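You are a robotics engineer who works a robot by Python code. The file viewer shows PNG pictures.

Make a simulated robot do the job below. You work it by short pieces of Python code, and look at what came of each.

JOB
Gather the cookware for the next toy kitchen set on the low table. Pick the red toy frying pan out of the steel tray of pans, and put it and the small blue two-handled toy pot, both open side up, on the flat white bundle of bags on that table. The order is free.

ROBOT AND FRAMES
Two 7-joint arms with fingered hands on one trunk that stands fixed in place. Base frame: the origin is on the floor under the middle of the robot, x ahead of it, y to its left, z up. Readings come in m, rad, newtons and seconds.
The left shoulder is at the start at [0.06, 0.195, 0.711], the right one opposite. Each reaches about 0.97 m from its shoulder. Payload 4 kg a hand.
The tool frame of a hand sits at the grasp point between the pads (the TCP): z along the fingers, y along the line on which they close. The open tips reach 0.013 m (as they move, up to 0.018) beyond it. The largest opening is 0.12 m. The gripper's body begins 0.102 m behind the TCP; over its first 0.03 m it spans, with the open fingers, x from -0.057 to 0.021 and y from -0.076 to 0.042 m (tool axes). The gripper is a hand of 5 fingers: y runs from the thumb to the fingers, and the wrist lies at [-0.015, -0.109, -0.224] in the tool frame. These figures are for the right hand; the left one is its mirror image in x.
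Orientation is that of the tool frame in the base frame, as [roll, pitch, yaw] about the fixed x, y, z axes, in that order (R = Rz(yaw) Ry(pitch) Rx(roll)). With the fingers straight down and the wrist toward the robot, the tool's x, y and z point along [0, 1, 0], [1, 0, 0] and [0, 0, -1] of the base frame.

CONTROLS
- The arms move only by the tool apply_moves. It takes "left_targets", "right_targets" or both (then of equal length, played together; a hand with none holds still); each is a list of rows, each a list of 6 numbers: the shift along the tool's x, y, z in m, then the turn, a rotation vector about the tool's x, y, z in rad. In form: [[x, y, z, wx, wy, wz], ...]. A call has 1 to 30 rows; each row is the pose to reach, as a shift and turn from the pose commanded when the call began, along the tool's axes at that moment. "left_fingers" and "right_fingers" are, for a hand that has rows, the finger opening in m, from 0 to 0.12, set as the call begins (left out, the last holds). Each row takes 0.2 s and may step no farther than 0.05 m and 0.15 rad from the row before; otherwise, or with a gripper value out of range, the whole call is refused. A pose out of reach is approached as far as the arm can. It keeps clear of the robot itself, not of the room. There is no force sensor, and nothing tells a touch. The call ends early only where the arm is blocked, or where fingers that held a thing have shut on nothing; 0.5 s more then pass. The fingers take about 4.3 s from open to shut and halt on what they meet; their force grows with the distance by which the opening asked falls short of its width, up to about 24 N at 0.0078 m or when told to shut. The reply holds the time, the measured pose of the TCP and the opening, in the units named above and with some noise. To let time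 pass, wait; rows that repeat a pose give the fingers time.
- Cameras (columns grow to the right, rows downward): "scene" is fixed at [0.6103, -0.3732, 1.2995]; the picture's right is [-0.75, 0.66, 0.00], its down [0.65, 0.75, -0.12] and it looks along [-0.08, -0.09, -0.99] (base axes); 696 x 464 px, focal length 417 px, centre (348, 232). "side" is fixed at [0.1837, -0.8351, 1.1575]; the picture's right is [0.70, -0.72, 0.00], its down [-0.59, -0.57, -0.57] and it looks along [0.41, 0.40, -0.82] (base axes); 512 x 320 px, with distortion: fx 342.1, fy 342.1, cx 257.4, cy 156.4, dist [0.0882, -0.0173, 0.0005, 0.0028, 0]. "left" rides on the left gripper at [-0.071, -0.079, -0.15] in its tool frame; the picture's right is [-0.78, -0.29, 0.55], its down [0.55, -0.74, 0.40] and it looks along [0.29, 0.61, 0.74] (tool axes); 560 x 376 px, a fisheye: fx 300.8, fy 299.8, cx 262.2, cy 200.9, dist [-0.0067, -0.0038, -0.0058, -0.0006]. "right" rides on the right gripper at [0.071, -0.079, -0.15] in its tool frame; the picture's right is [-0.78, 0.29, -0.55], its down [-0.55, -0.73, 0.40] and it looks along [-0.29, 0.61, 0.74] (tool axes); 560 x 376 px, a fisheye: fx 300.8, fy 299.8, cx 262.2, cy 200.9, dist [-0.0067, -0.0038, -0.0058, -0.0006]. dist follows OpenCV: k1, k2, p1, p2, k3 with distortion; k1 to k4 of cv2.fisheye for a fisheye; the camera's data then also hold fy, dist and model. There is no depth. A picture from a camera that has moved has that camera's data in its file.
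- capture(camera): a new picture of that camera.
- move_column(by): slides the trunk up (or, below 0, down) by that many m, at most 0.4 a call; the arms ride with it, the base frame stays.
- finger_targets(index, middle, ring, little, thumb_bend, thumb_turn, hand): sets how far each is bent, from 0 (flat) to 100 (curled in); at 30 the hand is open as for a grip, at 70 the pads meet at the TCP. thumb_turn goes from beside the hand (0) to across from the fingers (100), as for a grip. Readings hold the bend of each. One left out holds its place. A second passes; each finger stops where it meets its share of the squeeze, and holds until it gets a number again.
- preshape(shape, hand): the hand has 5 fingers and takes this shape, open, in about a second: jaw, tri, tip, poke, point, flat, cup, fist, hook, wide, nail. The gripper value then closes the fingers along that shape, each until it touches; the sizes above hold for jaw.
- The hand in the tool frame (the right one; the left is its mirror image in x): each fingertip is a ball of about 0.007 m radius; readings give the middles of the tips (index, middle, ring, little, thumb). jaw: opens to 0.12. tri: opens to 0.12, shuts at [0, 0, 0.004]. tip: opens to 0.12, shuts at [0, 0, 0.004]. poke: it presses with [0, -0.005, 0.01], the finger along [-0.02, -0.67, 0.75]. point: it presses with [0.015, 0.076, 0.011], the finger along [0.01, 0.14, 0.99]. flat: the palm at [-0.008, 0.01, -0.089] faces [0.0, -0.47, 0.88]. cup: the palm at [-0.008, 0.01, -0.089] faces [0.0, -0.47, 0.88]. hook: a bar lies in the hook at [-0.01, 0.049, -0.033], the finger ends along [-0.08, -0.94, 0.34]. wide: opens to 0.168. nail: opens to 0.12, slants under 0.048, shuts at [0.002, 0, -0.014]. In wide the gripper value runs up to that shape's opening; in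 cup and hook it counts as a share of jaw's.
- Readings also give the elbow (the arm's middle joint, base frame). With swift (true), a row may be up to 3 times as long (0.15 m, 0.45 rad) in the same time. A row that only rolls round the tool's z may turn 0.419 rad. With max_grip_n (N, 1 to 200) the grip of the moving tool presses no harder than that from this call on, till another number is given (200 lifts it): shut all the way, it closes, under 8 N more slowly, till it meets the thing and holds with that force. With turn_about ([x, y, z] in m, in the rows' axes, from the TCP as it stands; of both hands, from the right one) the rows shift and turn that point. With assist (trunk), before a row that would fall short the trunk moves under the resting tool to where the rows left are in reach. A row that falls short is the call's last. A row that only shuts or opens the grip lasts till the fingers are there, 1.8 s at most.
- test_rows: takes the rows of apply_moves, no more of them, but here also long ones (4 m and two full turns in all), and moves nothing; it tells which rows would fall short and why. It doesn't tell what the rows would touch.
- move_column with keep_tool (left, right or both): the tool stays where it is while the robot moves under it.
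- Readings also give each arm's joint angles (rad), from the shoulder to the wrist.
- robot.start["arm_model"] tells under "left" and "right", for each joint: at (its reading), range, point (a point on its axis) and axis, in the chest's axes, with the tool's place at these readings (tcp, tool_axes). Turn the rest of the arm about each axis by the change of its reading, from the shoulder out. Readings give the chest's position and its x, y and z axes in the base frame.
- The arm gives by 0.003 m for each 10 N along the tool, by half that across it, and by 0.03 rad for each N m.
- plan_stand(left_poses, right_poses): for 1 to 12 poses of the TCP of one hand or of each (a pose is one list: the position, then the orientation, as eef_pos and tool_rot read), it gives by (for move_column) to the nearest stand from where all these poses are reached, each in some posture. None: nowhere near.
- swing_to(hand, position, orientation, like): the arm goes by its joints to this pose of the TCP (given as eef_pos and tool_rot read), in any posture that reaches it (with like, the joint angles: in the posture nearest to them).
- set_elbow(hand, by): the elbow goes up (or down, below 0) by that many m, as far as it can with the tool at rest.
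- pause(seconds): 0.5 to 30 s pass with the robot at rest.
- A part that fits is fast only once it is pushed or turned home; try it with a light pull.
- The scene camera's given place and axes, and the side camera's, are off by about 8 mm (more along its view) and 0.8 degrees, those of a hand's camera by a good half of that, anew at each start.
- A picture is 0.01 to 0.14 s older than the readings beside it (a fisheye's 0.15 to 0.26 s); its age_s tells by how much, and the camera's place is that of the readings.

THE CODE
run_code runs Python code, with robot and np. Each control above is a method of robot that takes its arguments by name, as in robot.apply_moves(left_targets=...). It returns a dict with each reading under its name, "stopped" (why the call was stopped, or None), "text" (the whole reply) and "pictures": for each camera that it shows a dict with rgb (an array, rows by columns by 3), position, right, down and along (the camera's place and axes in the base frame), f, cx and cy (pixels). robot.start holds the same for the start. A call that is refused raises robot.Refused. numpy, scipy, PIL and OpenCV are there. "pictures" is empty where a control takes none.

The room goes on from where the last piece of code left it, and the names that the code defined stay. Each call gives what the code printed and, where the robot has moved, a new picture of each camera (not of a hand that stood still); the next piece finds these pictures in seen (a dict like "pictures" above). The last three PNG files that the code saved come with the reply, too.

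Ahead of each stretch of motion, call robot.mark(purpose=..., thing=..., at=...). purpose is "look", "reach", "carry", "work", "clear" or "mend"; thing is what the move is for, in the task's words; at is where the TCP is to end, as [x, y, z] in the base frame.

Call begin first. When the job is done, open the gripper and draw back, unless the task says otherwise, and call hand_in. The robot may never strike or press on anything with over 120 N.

Request:
begin()

```text
The code runs in /workdir/runs/start0.
t: 0.0
left_eef_pos: [0.6094, -0.1242, 0.5742]
left_tool_rot: [3.141, 0.0, 1.572]
left_width: 0.1196
left_shape: jaw
left_bend: [30.0, 30.0, 30.0, 30.0, 30.0, 97.0]
left_fingertips: [[-0.0062, 0.0672, 0.0045], [0.0111, 0.0668, 0.0049], [0.0282, 0.0673, -0.0004], [0.0435, 0.0698, -0.0178], [-0.0007, -0.0672, 0.0022]]
left_joint angles: [-1.272, 1.066, -0.805, 1.644, -0.028, 0.379, 0.792]
left_elbow: [0.1779, -0.0366, 0.953]
right_eef_pos: [0.1939, -0.5961, 0.5449]
right_tool_rot: [-3.14, -0.002, 1.571]
right_width: 0.1198
right_shape: jaw
right_bend: [30.0, 30.0, 30.0, 30.0, 30.0, 97.0]
right_fingertips: [[0.0061, 0.0674, 0.0052], [-0.0104, 0.0668, 0.0044], [-0.0274, 0.0681, 0.0005], [-0.0435, 0.069, -0.0181], [0.0, -0.0677, 0.0014]]
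right_joint angles: [1.283, 0.035, -0.101, 1.962, 0.803, 0.855, -1.958]
right_elbow: [0.072, -0.3623, 1.0214]
trunk travel left (down, up): [-0.133, 0.457]
chest position: [-0.0006, -0.0012, 0.7099]
chest axes: [[1.0, 0.0002, -0.0009], [-0.0002, 1.0, 0.002], [0.0009, -0.002, 1.0]]
at 0 s; pictures: scene, right, left, side
```

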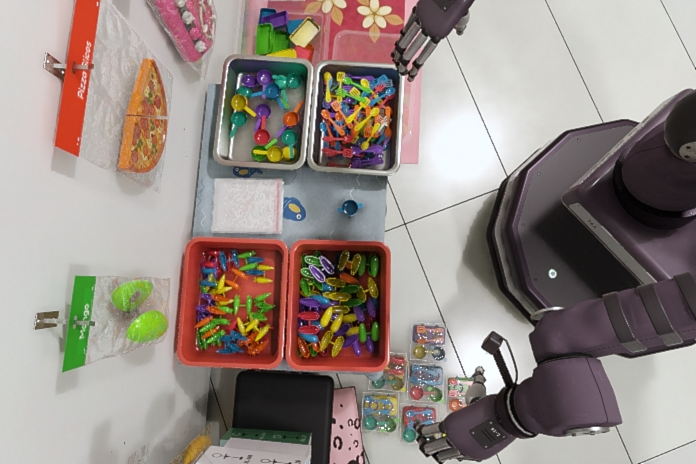

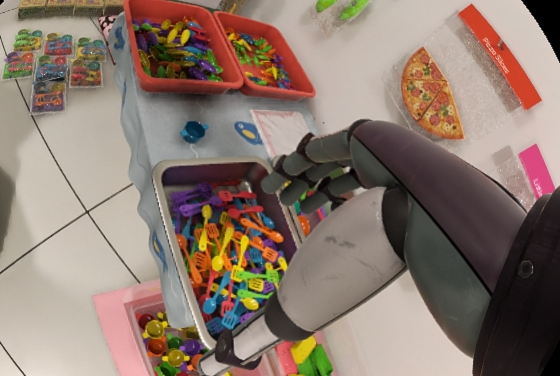

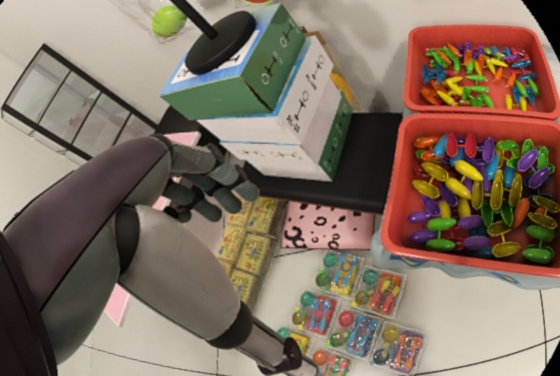

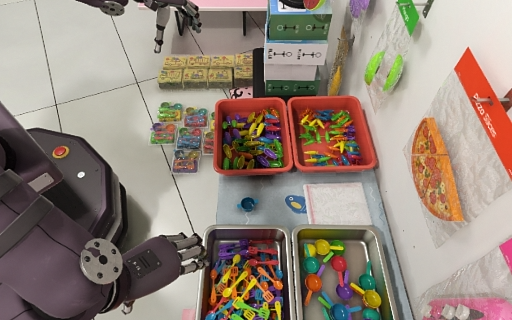

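```python
import cv2
from PIL import Image
P=robot.start['pictures']
for k,v in P.items():
    print(k,{a:(b if a!='rgb' else b.shape) for a,b in v.items()})
print(robot.start['arm_model'])
def crop(pic,box,s,name):
    im=Image.fromarray(pic['rgb']).crop(box)
    im=im.resize((im.width*s,im.height*s),Image.BICUBIC); im.save(name)
crop(P['scene'],(190,40,410,250),5,'a.png')
crop(P['side'],(210,165,410,320),5,'b.png')
crop(P['right'],(140,80,360,250),5,'c.png')
```

```text
scene {'position': array([ 0.6103, -0.3732,  1.2995]), 'right': array([-0.7541,  0.6567,  0.    ]), 'down': array([ 0.6521,  0.7488, -0.1186]), 'along': array([-0.0779, -0.0894, -0.9929]), 'f': 416.8, 'cx': 348.0, 'cy': 232.0, 'age_s': 0.104, 'rgb': (464, 696, 3)}
right {'position': array([ 0.1133, -0.5252,  0.6939]), 'right': array([ 0.2926, -0.7853,  0.5455]), 'down': array([-0.7338, -0.5502, -0.3984]), 'along': array([ 0.6131, -0.2838, -0.7373]), 'f': 300.8, 'cx': 262.2, 'cy': 200.9, 'fy': 299.8, 'dist': array([-0.0067, -0.0038, -0.0058, -0.0006]), 'model': 'fisheye', 'age_s': 0.226, 'rgb': (376, 560, 3)}
left {'position': array([ 0.5316, -0.195 ,  0.7236]), 'right': array([-0.2926, -0.7839, -0.5477]), 'down': array([-0.7351,  0.5508, -0.3955]), 'along': array([ 0.6116,  0.2868, -0.7373]), 'f': 300.8, 'cx': 262.2, 'cy': 200.9, 'fy': 299.8, 'dist': array([-0.0067, -0.0038, -0.0058, -0.0006]), 'model': 'fisheye', 'age_s': 0.216, 'rgb': (376, 560, 3)}
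side {'position': array([ 0.1837, -0.8351,  1.1575]), 'right': array([ 0.6963, -0.7178,  0.    ]), 'down': array([-0.5889, -0.5712, -0.5718]), 'along': array([ 0.4104,  0.3981, -0.8204]), 'f': 342.1, 'cx': 257.4, 'cy': 156.4, 'fy': 342.1, 'dist': array([ 0.0882, -0.0173,  0.0005,  0.0028,  0.    ]), 'model': 'radial', 'age_s': 0.107, 'rgb': (320, 512, 3)}
{'left': {'at': [-1.272, 1.0664, -0.80477, 1.64427, -0.02758, 0.37786, 0.7922], 'range': [[-2.25147, 2.25147], [-1.46608, 2.05949], [-2.56563, 2.56563], [0.03491, 2.56563], [-2.86234, 2.86234], [-2.00713, 2.00713], [-3.00197, 3.00197]], 'point': [[0.0595, 0.1388, -0.1561], [0.0593, 0.1961, -0.0001], [0.0865, 0.1307, 0.0784], [0.1796, -0.0336, 0.2415], [0.2782, -0.0876, 0.2017], [0.4996, -0.1056, 0.0888], [0.5417, -0.1057, 0.0329]], 'axis': [[-0.0009, 0.3448, 0.9387], [0.9558, 0.2764, -0.1006], [-0.2571, 0.6187, -0.7424], [0.5596, 0.7216, 0.4076], [-0.7669, 0.2644, 0.5847], [0.568, 0.7037, 0.4268], [-0.6026, 0.0025, 0.798]], 'slides': [False, False, False, False, False, False, False], 'tcp': [0.6084, -0.1213, -0.1348], 'tool_axes': [[-0.0001, 1.0, -0.0032], [1.0, 0.0001, 0.001], [0.001, -0.0032, -1.0]]}, 'right': {'at': [1.28299, 0.03543, -0.10175, 1.9614, 0.80372, 0.85521, -1.95826], 'range': [[-2.25147, 2.25147], [-1.46608, 2.05949], [-2.56563, 2.56563], [0.03491, 2.56563], [-2.86234, 2.86234], [-2.00713, 2.00713], [-3.00197, 3.00197]], 'point': [[0.0595, -0.1365, -0.1555], [0.0593, -0.1932, 0.0007], [0.0603, -0.2326, 0.0988], [0.0695, -0.3588, 0.3138], [0.0915, -0.4642, 0.2623], [0.0839, -0.6083, 0.0593], [0.1261, -0.6085, 0.0034]], 'axis': [[0.0009, 0.341, -0.9401], [0.9588, 0.2669, 0.0977], [0.0092, -0.3727, 0.9279], [0.9827, 0.1753, 0.0607], [0.1678, -0.7008, -0.6934], [0.7389, -0.3762, 0.559], [0.6026, -0.0023, -0.7981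]], 'slides': [False, False, False, False, False, False, False], 'tcp': [0.1928, -0.594, -0.1643], 'tool_axes': [[-0.0001, 1.0, -0.003], [1.0, 0.0001, 0.001], [0.001, -0.003, -1.0]]}}
at 0 s; pictures: a.png, b.png, c.png
```

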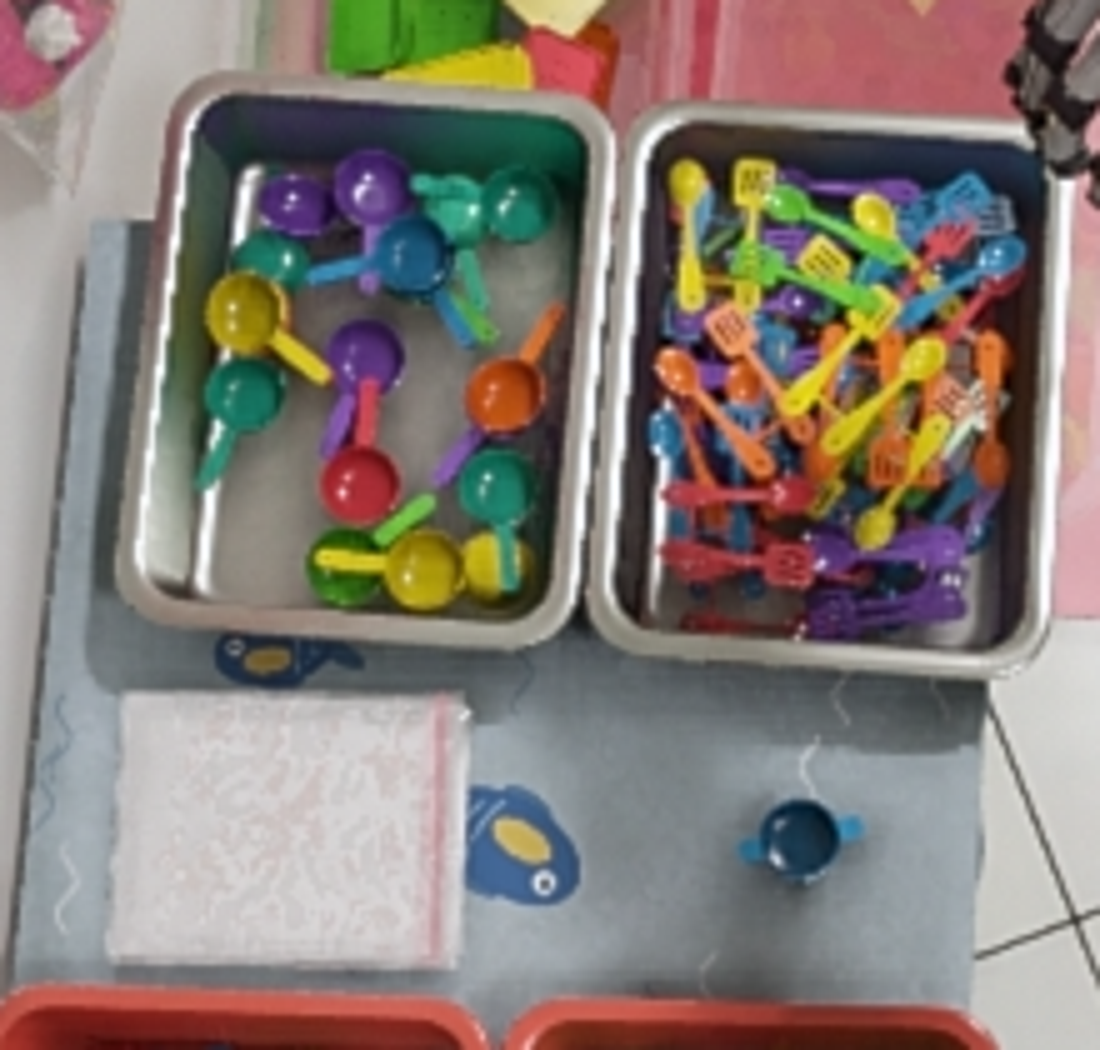

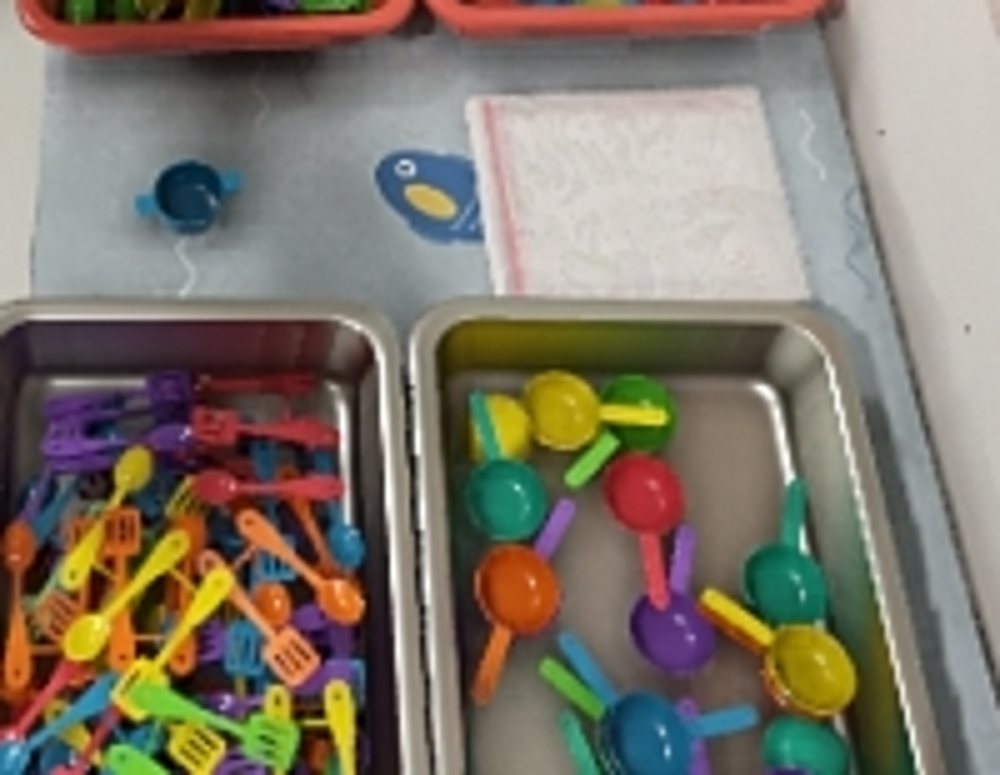

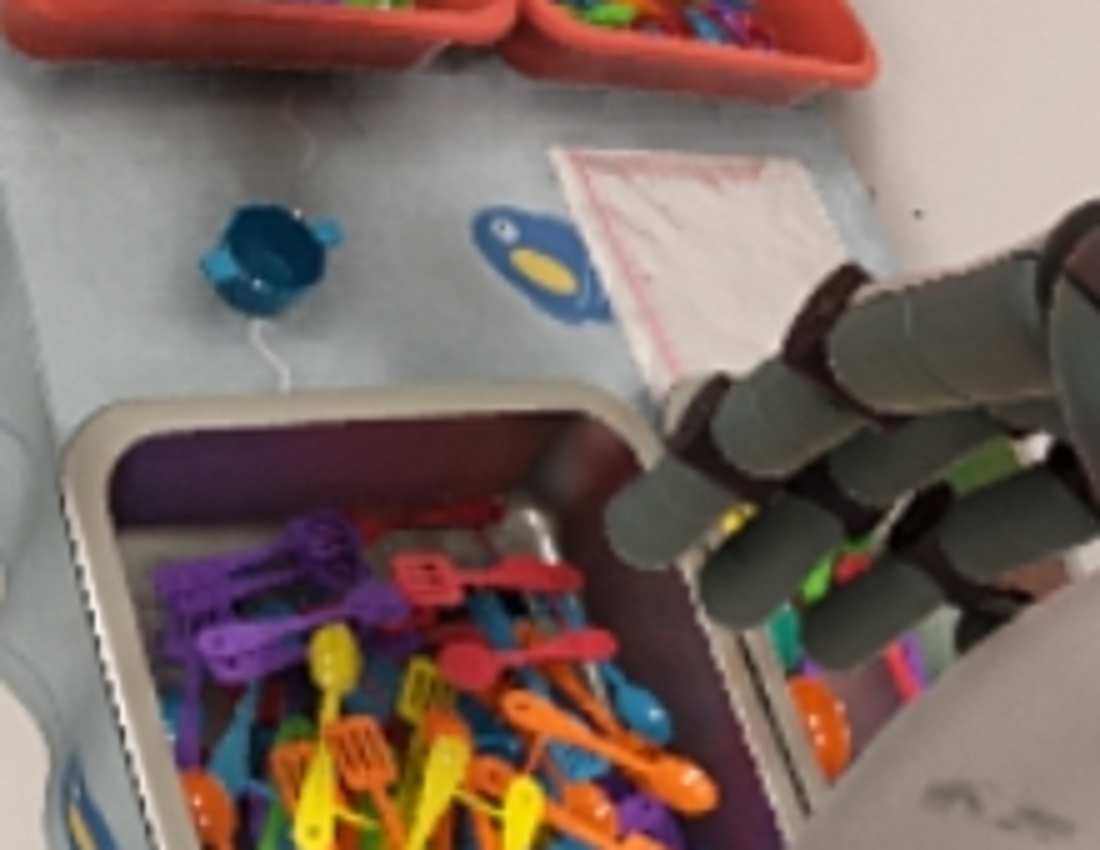

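```python
from scipy.spatial.transform import Rotation as Rot
from scipy.optimize import least_squares
def camR(c): return np.array([c['right'],c['down'],c['along']]).T
def Kof(c): return np.array([[c['f'],0,c['cx']],[0,c.get('fy',c['f']),c['cy']],[0,0,1.]])
def ray(c,uv):
    p=np.array(uv,float).reshape(1,1,2)
    m=c.get('model')
    if m=='fisheye': n=cv2.fisheye.undistortPoints(p,Kof(c),np.array(c['dist'],float))[0,0]
    elif m=='radial': n=cv2.undistortPoints(p,Kof(c),np.array(c['dist'],float))[0,0]
    else: n=np.array([(uv[0]-c['cx'])/c['f'],(uv[1]-c['cy'])/c['f']])
    d=camR(c)@np.array([n[0],n[1],1]); return np.array(c['position'],float),d/np.linalg.norm(d)
def proj(c,X):
    X=np.atleast_2d(np.array(X,float))
    q=(X-c['position'])@np.linalg.inv(camR(c)).T
    m=c.get('model')
    if m=='fisheye':
        r=np.hypot(q[:,0],q[:,1]); th=np.arctan2(r,q[:,2]); k=c['dist']
        td=th*(1+k[0]*th**2+k[1]*th**4+k[2]*th**6+k[3]*th**8)
        return np.stack([c['f']*td*q[:,0]/r+c['cx'],c['fy']*td*q[:,1]/r+c['cy']],1)
    d=np.array(c['dist'],float) if m=='radial' else np.zeros(5)
    return cv2.projectPoints(q.reshape(-1,1,3),np.zeros(3),np.zeros(3),Kof(c),d)[0][:,0]
def tri(obs):
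    A=np.zeros((3,3));b=np.zeros(3)
    for c,uv in obs:
        o,d=ray(c,uv);M=np.eye(3)-np.outer(d,d);A+=M;b+=M@o
    X=np.linalg.solve(A,b)
    return X,[np.round(proj(c,X)[0]-uv,1) for c,uv in obs]
def onz(c,uv,z):
    o,d=ray(c,uv);return o+d*(z-o[2])/d[2]
def avg(cam,n=8):
    ps=[robot.capture(camera=cam)['pictures'][cam] for i in range(n)]
    c=dict(ps[-1]); c['rgb']=np.clip(np.mean([p['rgb'].astype(float) for p in ps],0)+.5,0,255).astype(np.uint8)
    for k in ['position','right','down','along']: c[k]=np.mean([p[k] for p in ps],0)
    return c
S0=avg('scene');D0=avg('side');R0=avg('right');L0=avg('left')
def crop(pic,box,s,name,pts=None,grid=10):
    im=Image.fromarray(pic['rgb']).crop(box)
    im=np.array(im.resize((im.width*s,im.height*s),Image.BICUBIC))
    # pixel centre u maps to (u-box0+.5)*s
    for u in range(-(-box[0]//grid)*grid,box[2],grid):
        x=int((u-box[0]+.5)*s);cv2.line(im,(x,0),(x,8),(255,255,0),1);cv2.putText(im,str(u),(x-12,20),0,.4,(255,255,0),1)
    for v in range(-(-box[1]//grid)*grid,box[3],grid):
        y=int((v-box[1]+.5)*s);cv2.line(im,(0,y),(8,y),(255,255,0),1);cv2.putText(im,str(v),(10,y+4),0,.4,(255,255,0),1)
    if pts is not None:
        for p in pts:
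            cv2.circle(im,(int((p[0]-box[0]+.5)*s),int((p[1]-box[1]+.5)*s)),2,(0,255,255),-1)
    Image.fromarray(im).save(name)
crop(S0,(230,95,310,175),12,'a.png')
crop(D0,(295,225,375,305),12,'b.png')
crop(S0,(330,188,370,228),20,'c.png')
print(robot.capture(camera='scene')['text'])
```

```text
taken
at 0 s; pictures: a.png, b.png, c.png
```

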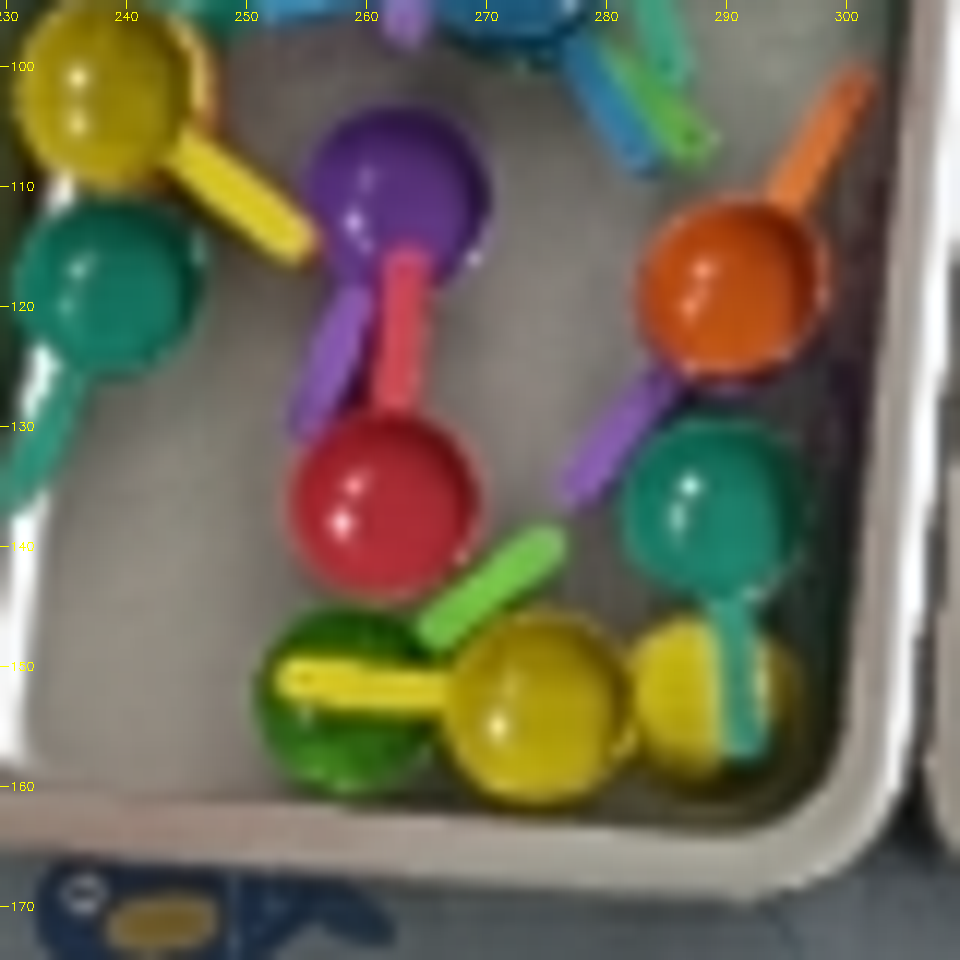

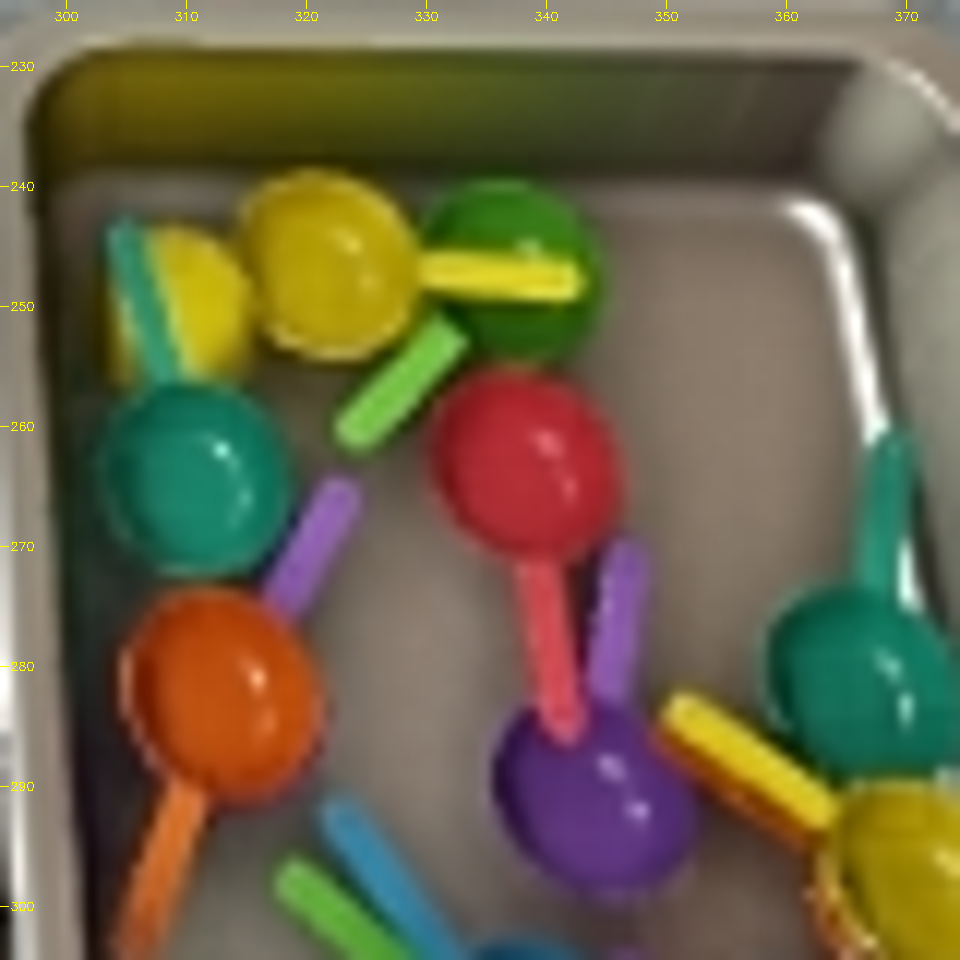

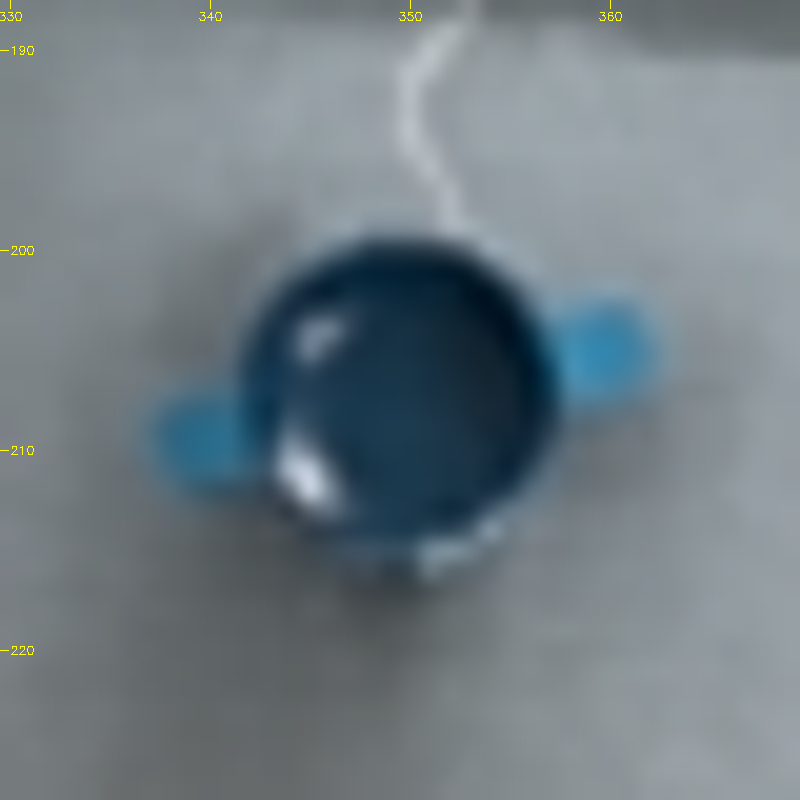

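```python
crop(S0,(200,160,400,250),6,'a.png')
crop(D0,(210,165,390,235),7,'b.png')
crop(R0,(150,90,330,180),7,'c.png')
```

```text
at 0 s; pictures: a.png, b.png, c.png
```

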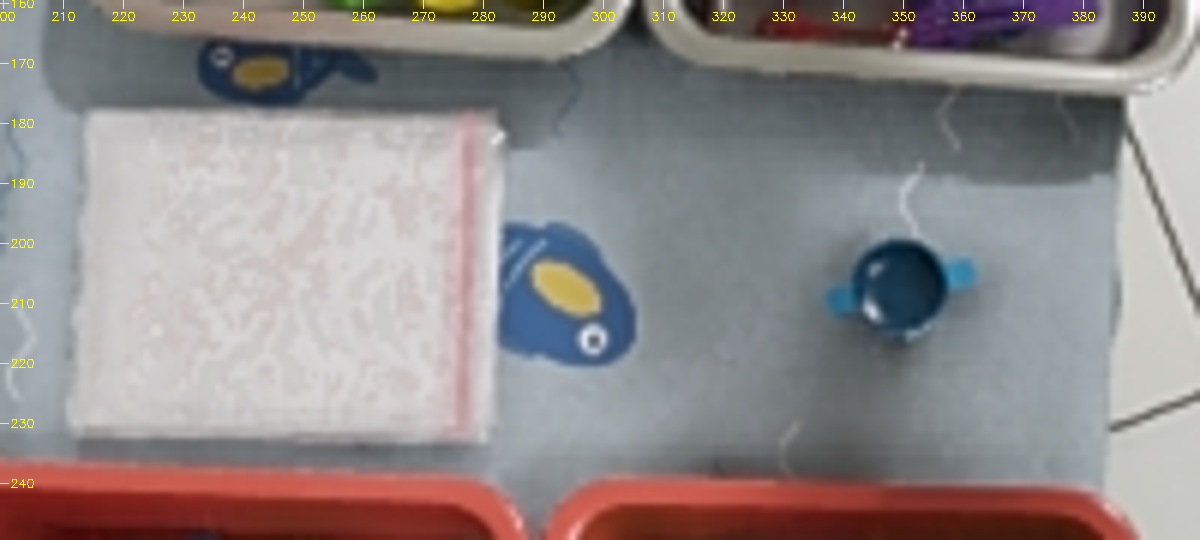

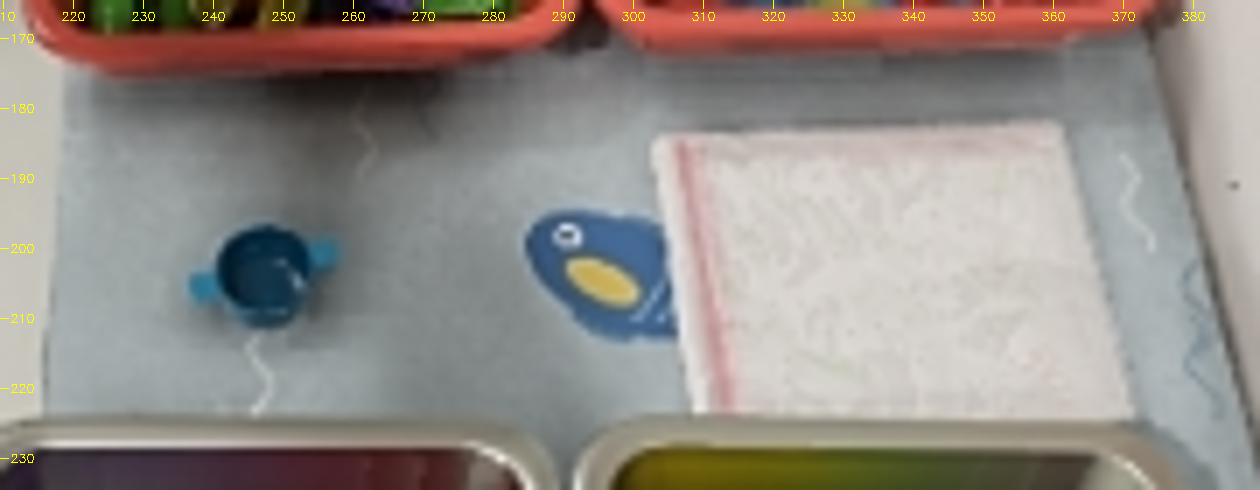

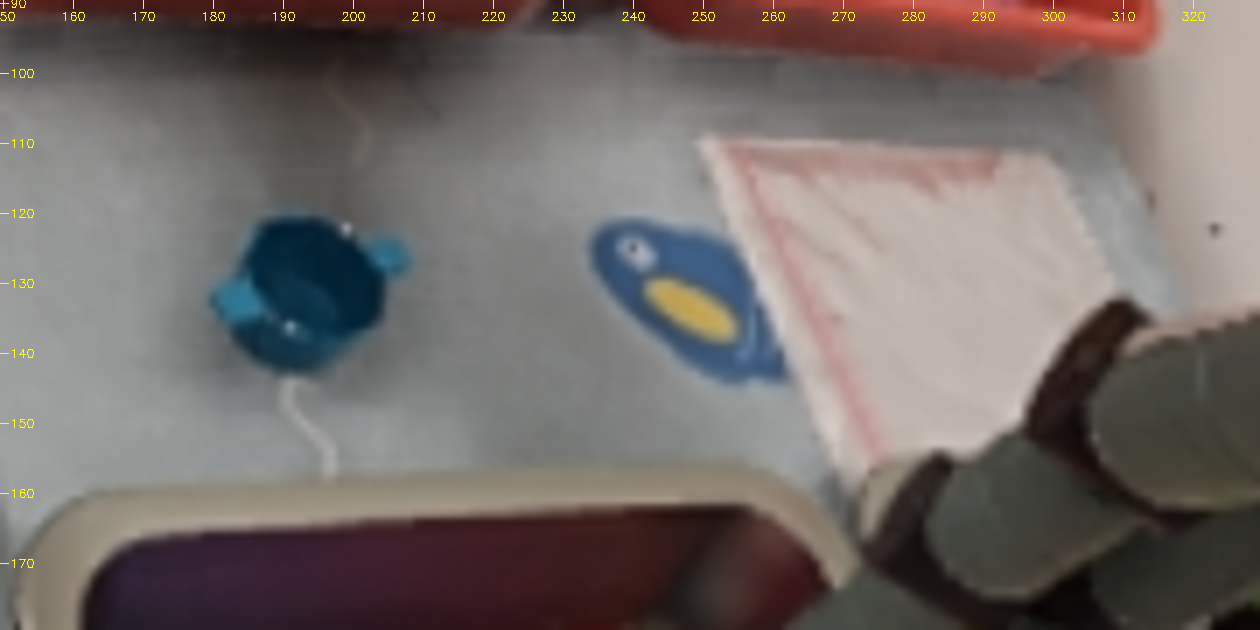

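```python
def px(box,s,x,y): return np.array([box[0]+x/s-.5,box[1]+y/s-.5])
s=lambda x,y:px((200,160),6,x,y); d=lambda x,y:px((210,165),7,x,y); r=lambda x,y:px((150,90),7,x,y)
s2=lambda x,y:px((230,95),12,x,y); d2=lambda x,y:px((295,225),12,x,y)
C={'S':S0,'D':D0,'R':R0,'L':L0}
pts={
'eye':{'S':s(594,340),'D':d(568,235),'R':r(634,249)},
'fin':{'S':s(566,288),'D':d(603,282),'R':r(691,310)},
'h1':{'S':s(962,273),'D':d(203,287),'R':r(232,301)},
'h2':{'S':s(840,299),'D':d(326,254),'R':r(391,256)},
'b1':{'S':s(487,442),'D':d(655,137),'R':r(700,136)},
'b2':{'S':s(69,436),'D':d(1059,122),'R':r(1047,154)},
'wig':{'S':s(904,199),'D':d(270,386),'R':r(331,455)},
'red':{'S':s2(385,506),'D':d2(526,464)},
'redtip':{'S':s2(406,256),'D':d2(566,735)},
'greentip':{'S':s2(546,546),'D':d2(356,429)},
'yeltip':{'S':s2(290,678),'D':d2(570,281)},
'yel2tip':{'S':s2(298,244),'D':d2(683,712)},
'orange':{'S':s2(733,289),'D':d2(222,696)},
'purtip':{'S':s2(578,487),'D':d2(339,496)},
'teal':{'S':s2(712,511),'D':d2(197,479)},
}
for k,o in pts.items():
    X,e=tri([(C[c],uv) for c,uv in o.items()]);print(k,X.round(4),e)
crop(S0,(330,300,500,450),7,'a.png')
crop(D0,(130,85,230,185),10,'b.png')
crop(R0,(0,15,130,125),9,'c.png')
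```

```text
eye [ 0.5937 -0.5764  0.274 ] [array([ 0.9, -0.8]), array([ 1.1, -1.7]), array([-0.8,  1.5])]
fin [ 0.588  -0.6009  0.2729] [array([ 1. , -0.8]), array([ 1.3, -1.7]), array([-0.9,  1.4])]
h1 [ 0.4635 -0.4942  0.2965] [array([ 0.9, -0.6]), array([ 1.1, -1.5]), array([-0.6,  1.7])]
h2 [ 0.5081 -0.5193  0.2969] [array([ 0.8, -0.8]), array([ 1.1, -1.6]), array([-0.9,  1.5])]
b1 [ 0.654  -0.5733  0.2771] [array([ 0.8, -1.2]), array([ 1.3, -1.8]), array([-1.3,  1.2])]
b2 [ 0.7823 -0.6888  0.2732] [array([ 1.1, -1.1]), array([ 1.4, -2.2]), array([-1. ,  1.3])]
wig [ 0.4583 -0.5367  0.2759] [array([ 0.7, -0.7]), array([ 1.1, -1.5]), array([-0.9,  1.5])]
red [ 0.5325 -0.7893  0.2783] [array([1.8, 0.3]), array([ 1.8, -0.1])]
redtip [ 0.4937 -0.8277  0.2793] [array([2.1, 0.3]), array([ 2.2, -0.1])]
greentip [ 0.5126 -0.7596  0.2801] [array([1.8, 0.2]), array([ 1.8, -0.1])]
yeltip [ 0.5714 -0.773   0.2793] [array([1.9, 0.3]), array([ 1.9, -0.2])]
yel2tip [ 0.5106 -0.8414  0.2876] [array([1.8, 0.3]), array([ 2. , -0.1])]
orange [ 0.4476 -0.7739  0.2875] [array([1.8, 0.2]), array([ 1.9, -0.1])]
purtip [ 0.4991 -0.7655  0.279 ] [array([1.8, 0.2]), array([ 1.8, -0.1])]
teal [ 0.481  -0.7425  0.2797] [array([1.9, 0.2]), array([ 1.9, -0.1])]
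at 0 s; pictures: a.png, b.png, c.png
```

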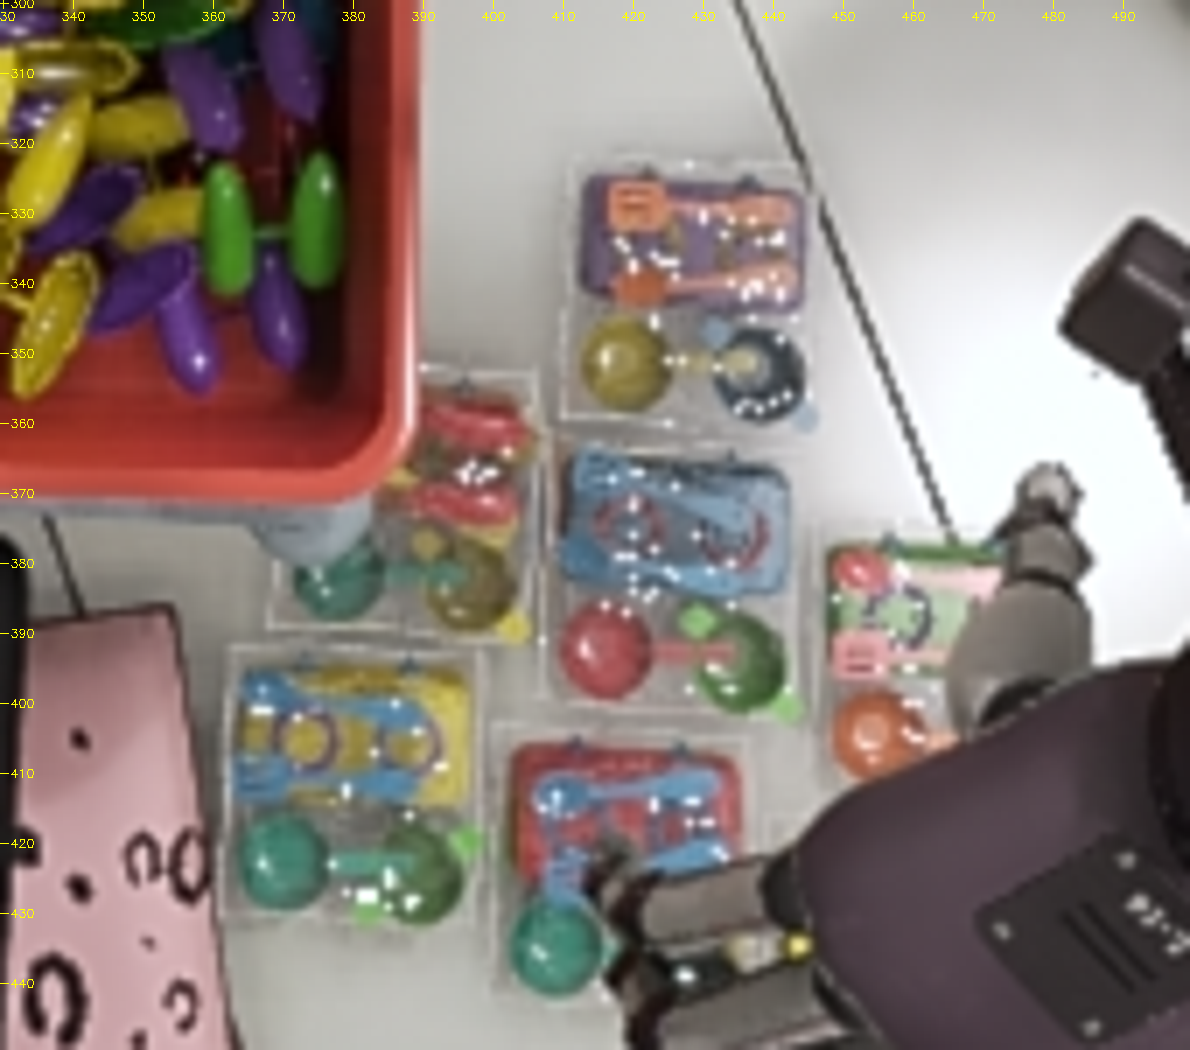

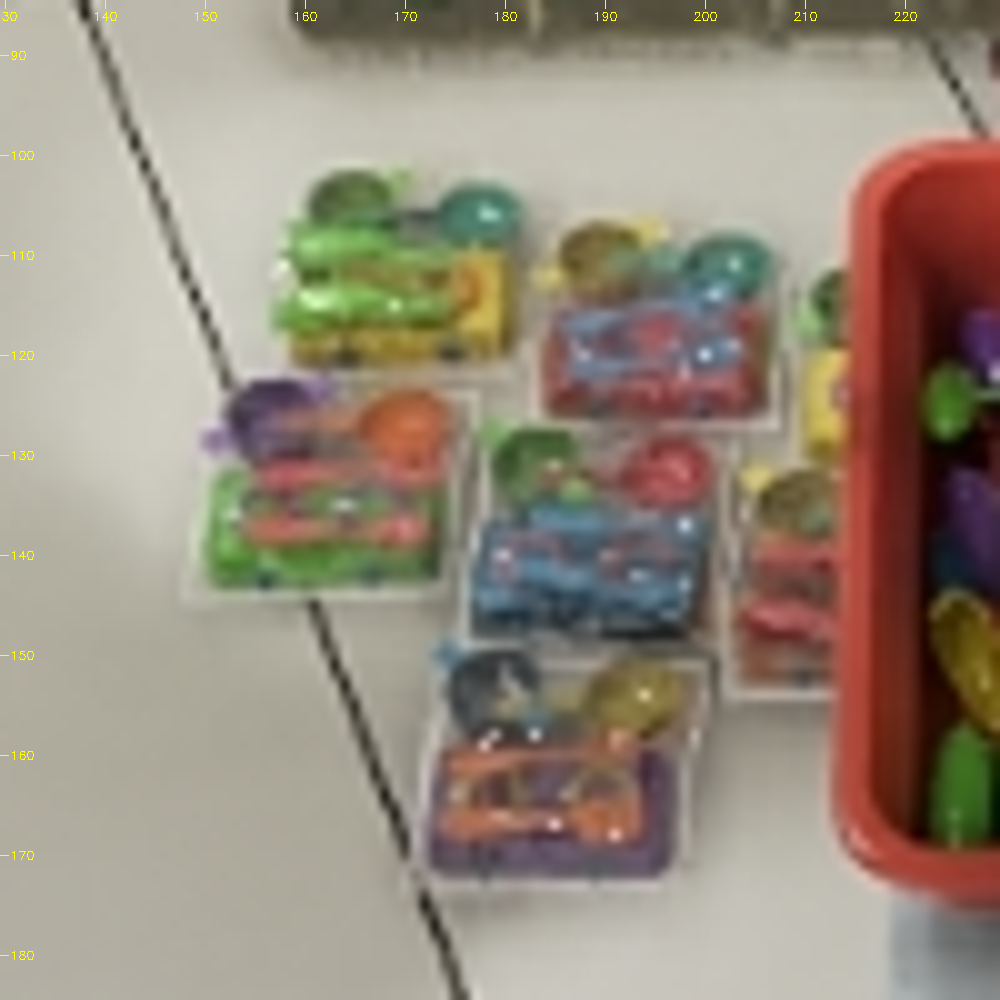

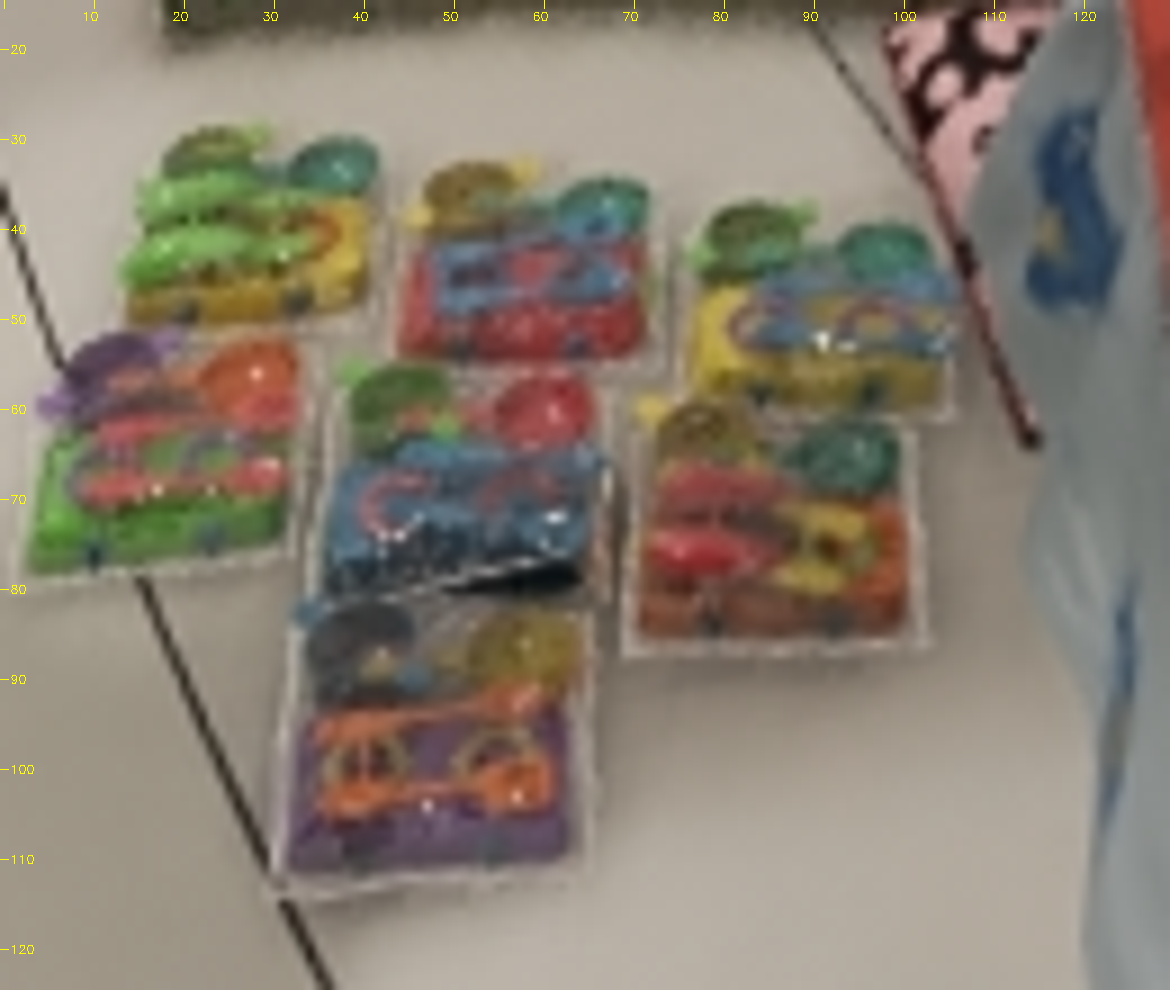

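```python
crop(L0,(270,190,440,376),6,'a.png')
crop(S0,(380,0,480,100),10,'b.png')
crop(R0,(150,150,320,376),5,'c.png')
```

```text
at 0 s; pictures: a.png, b.png, c.png
```

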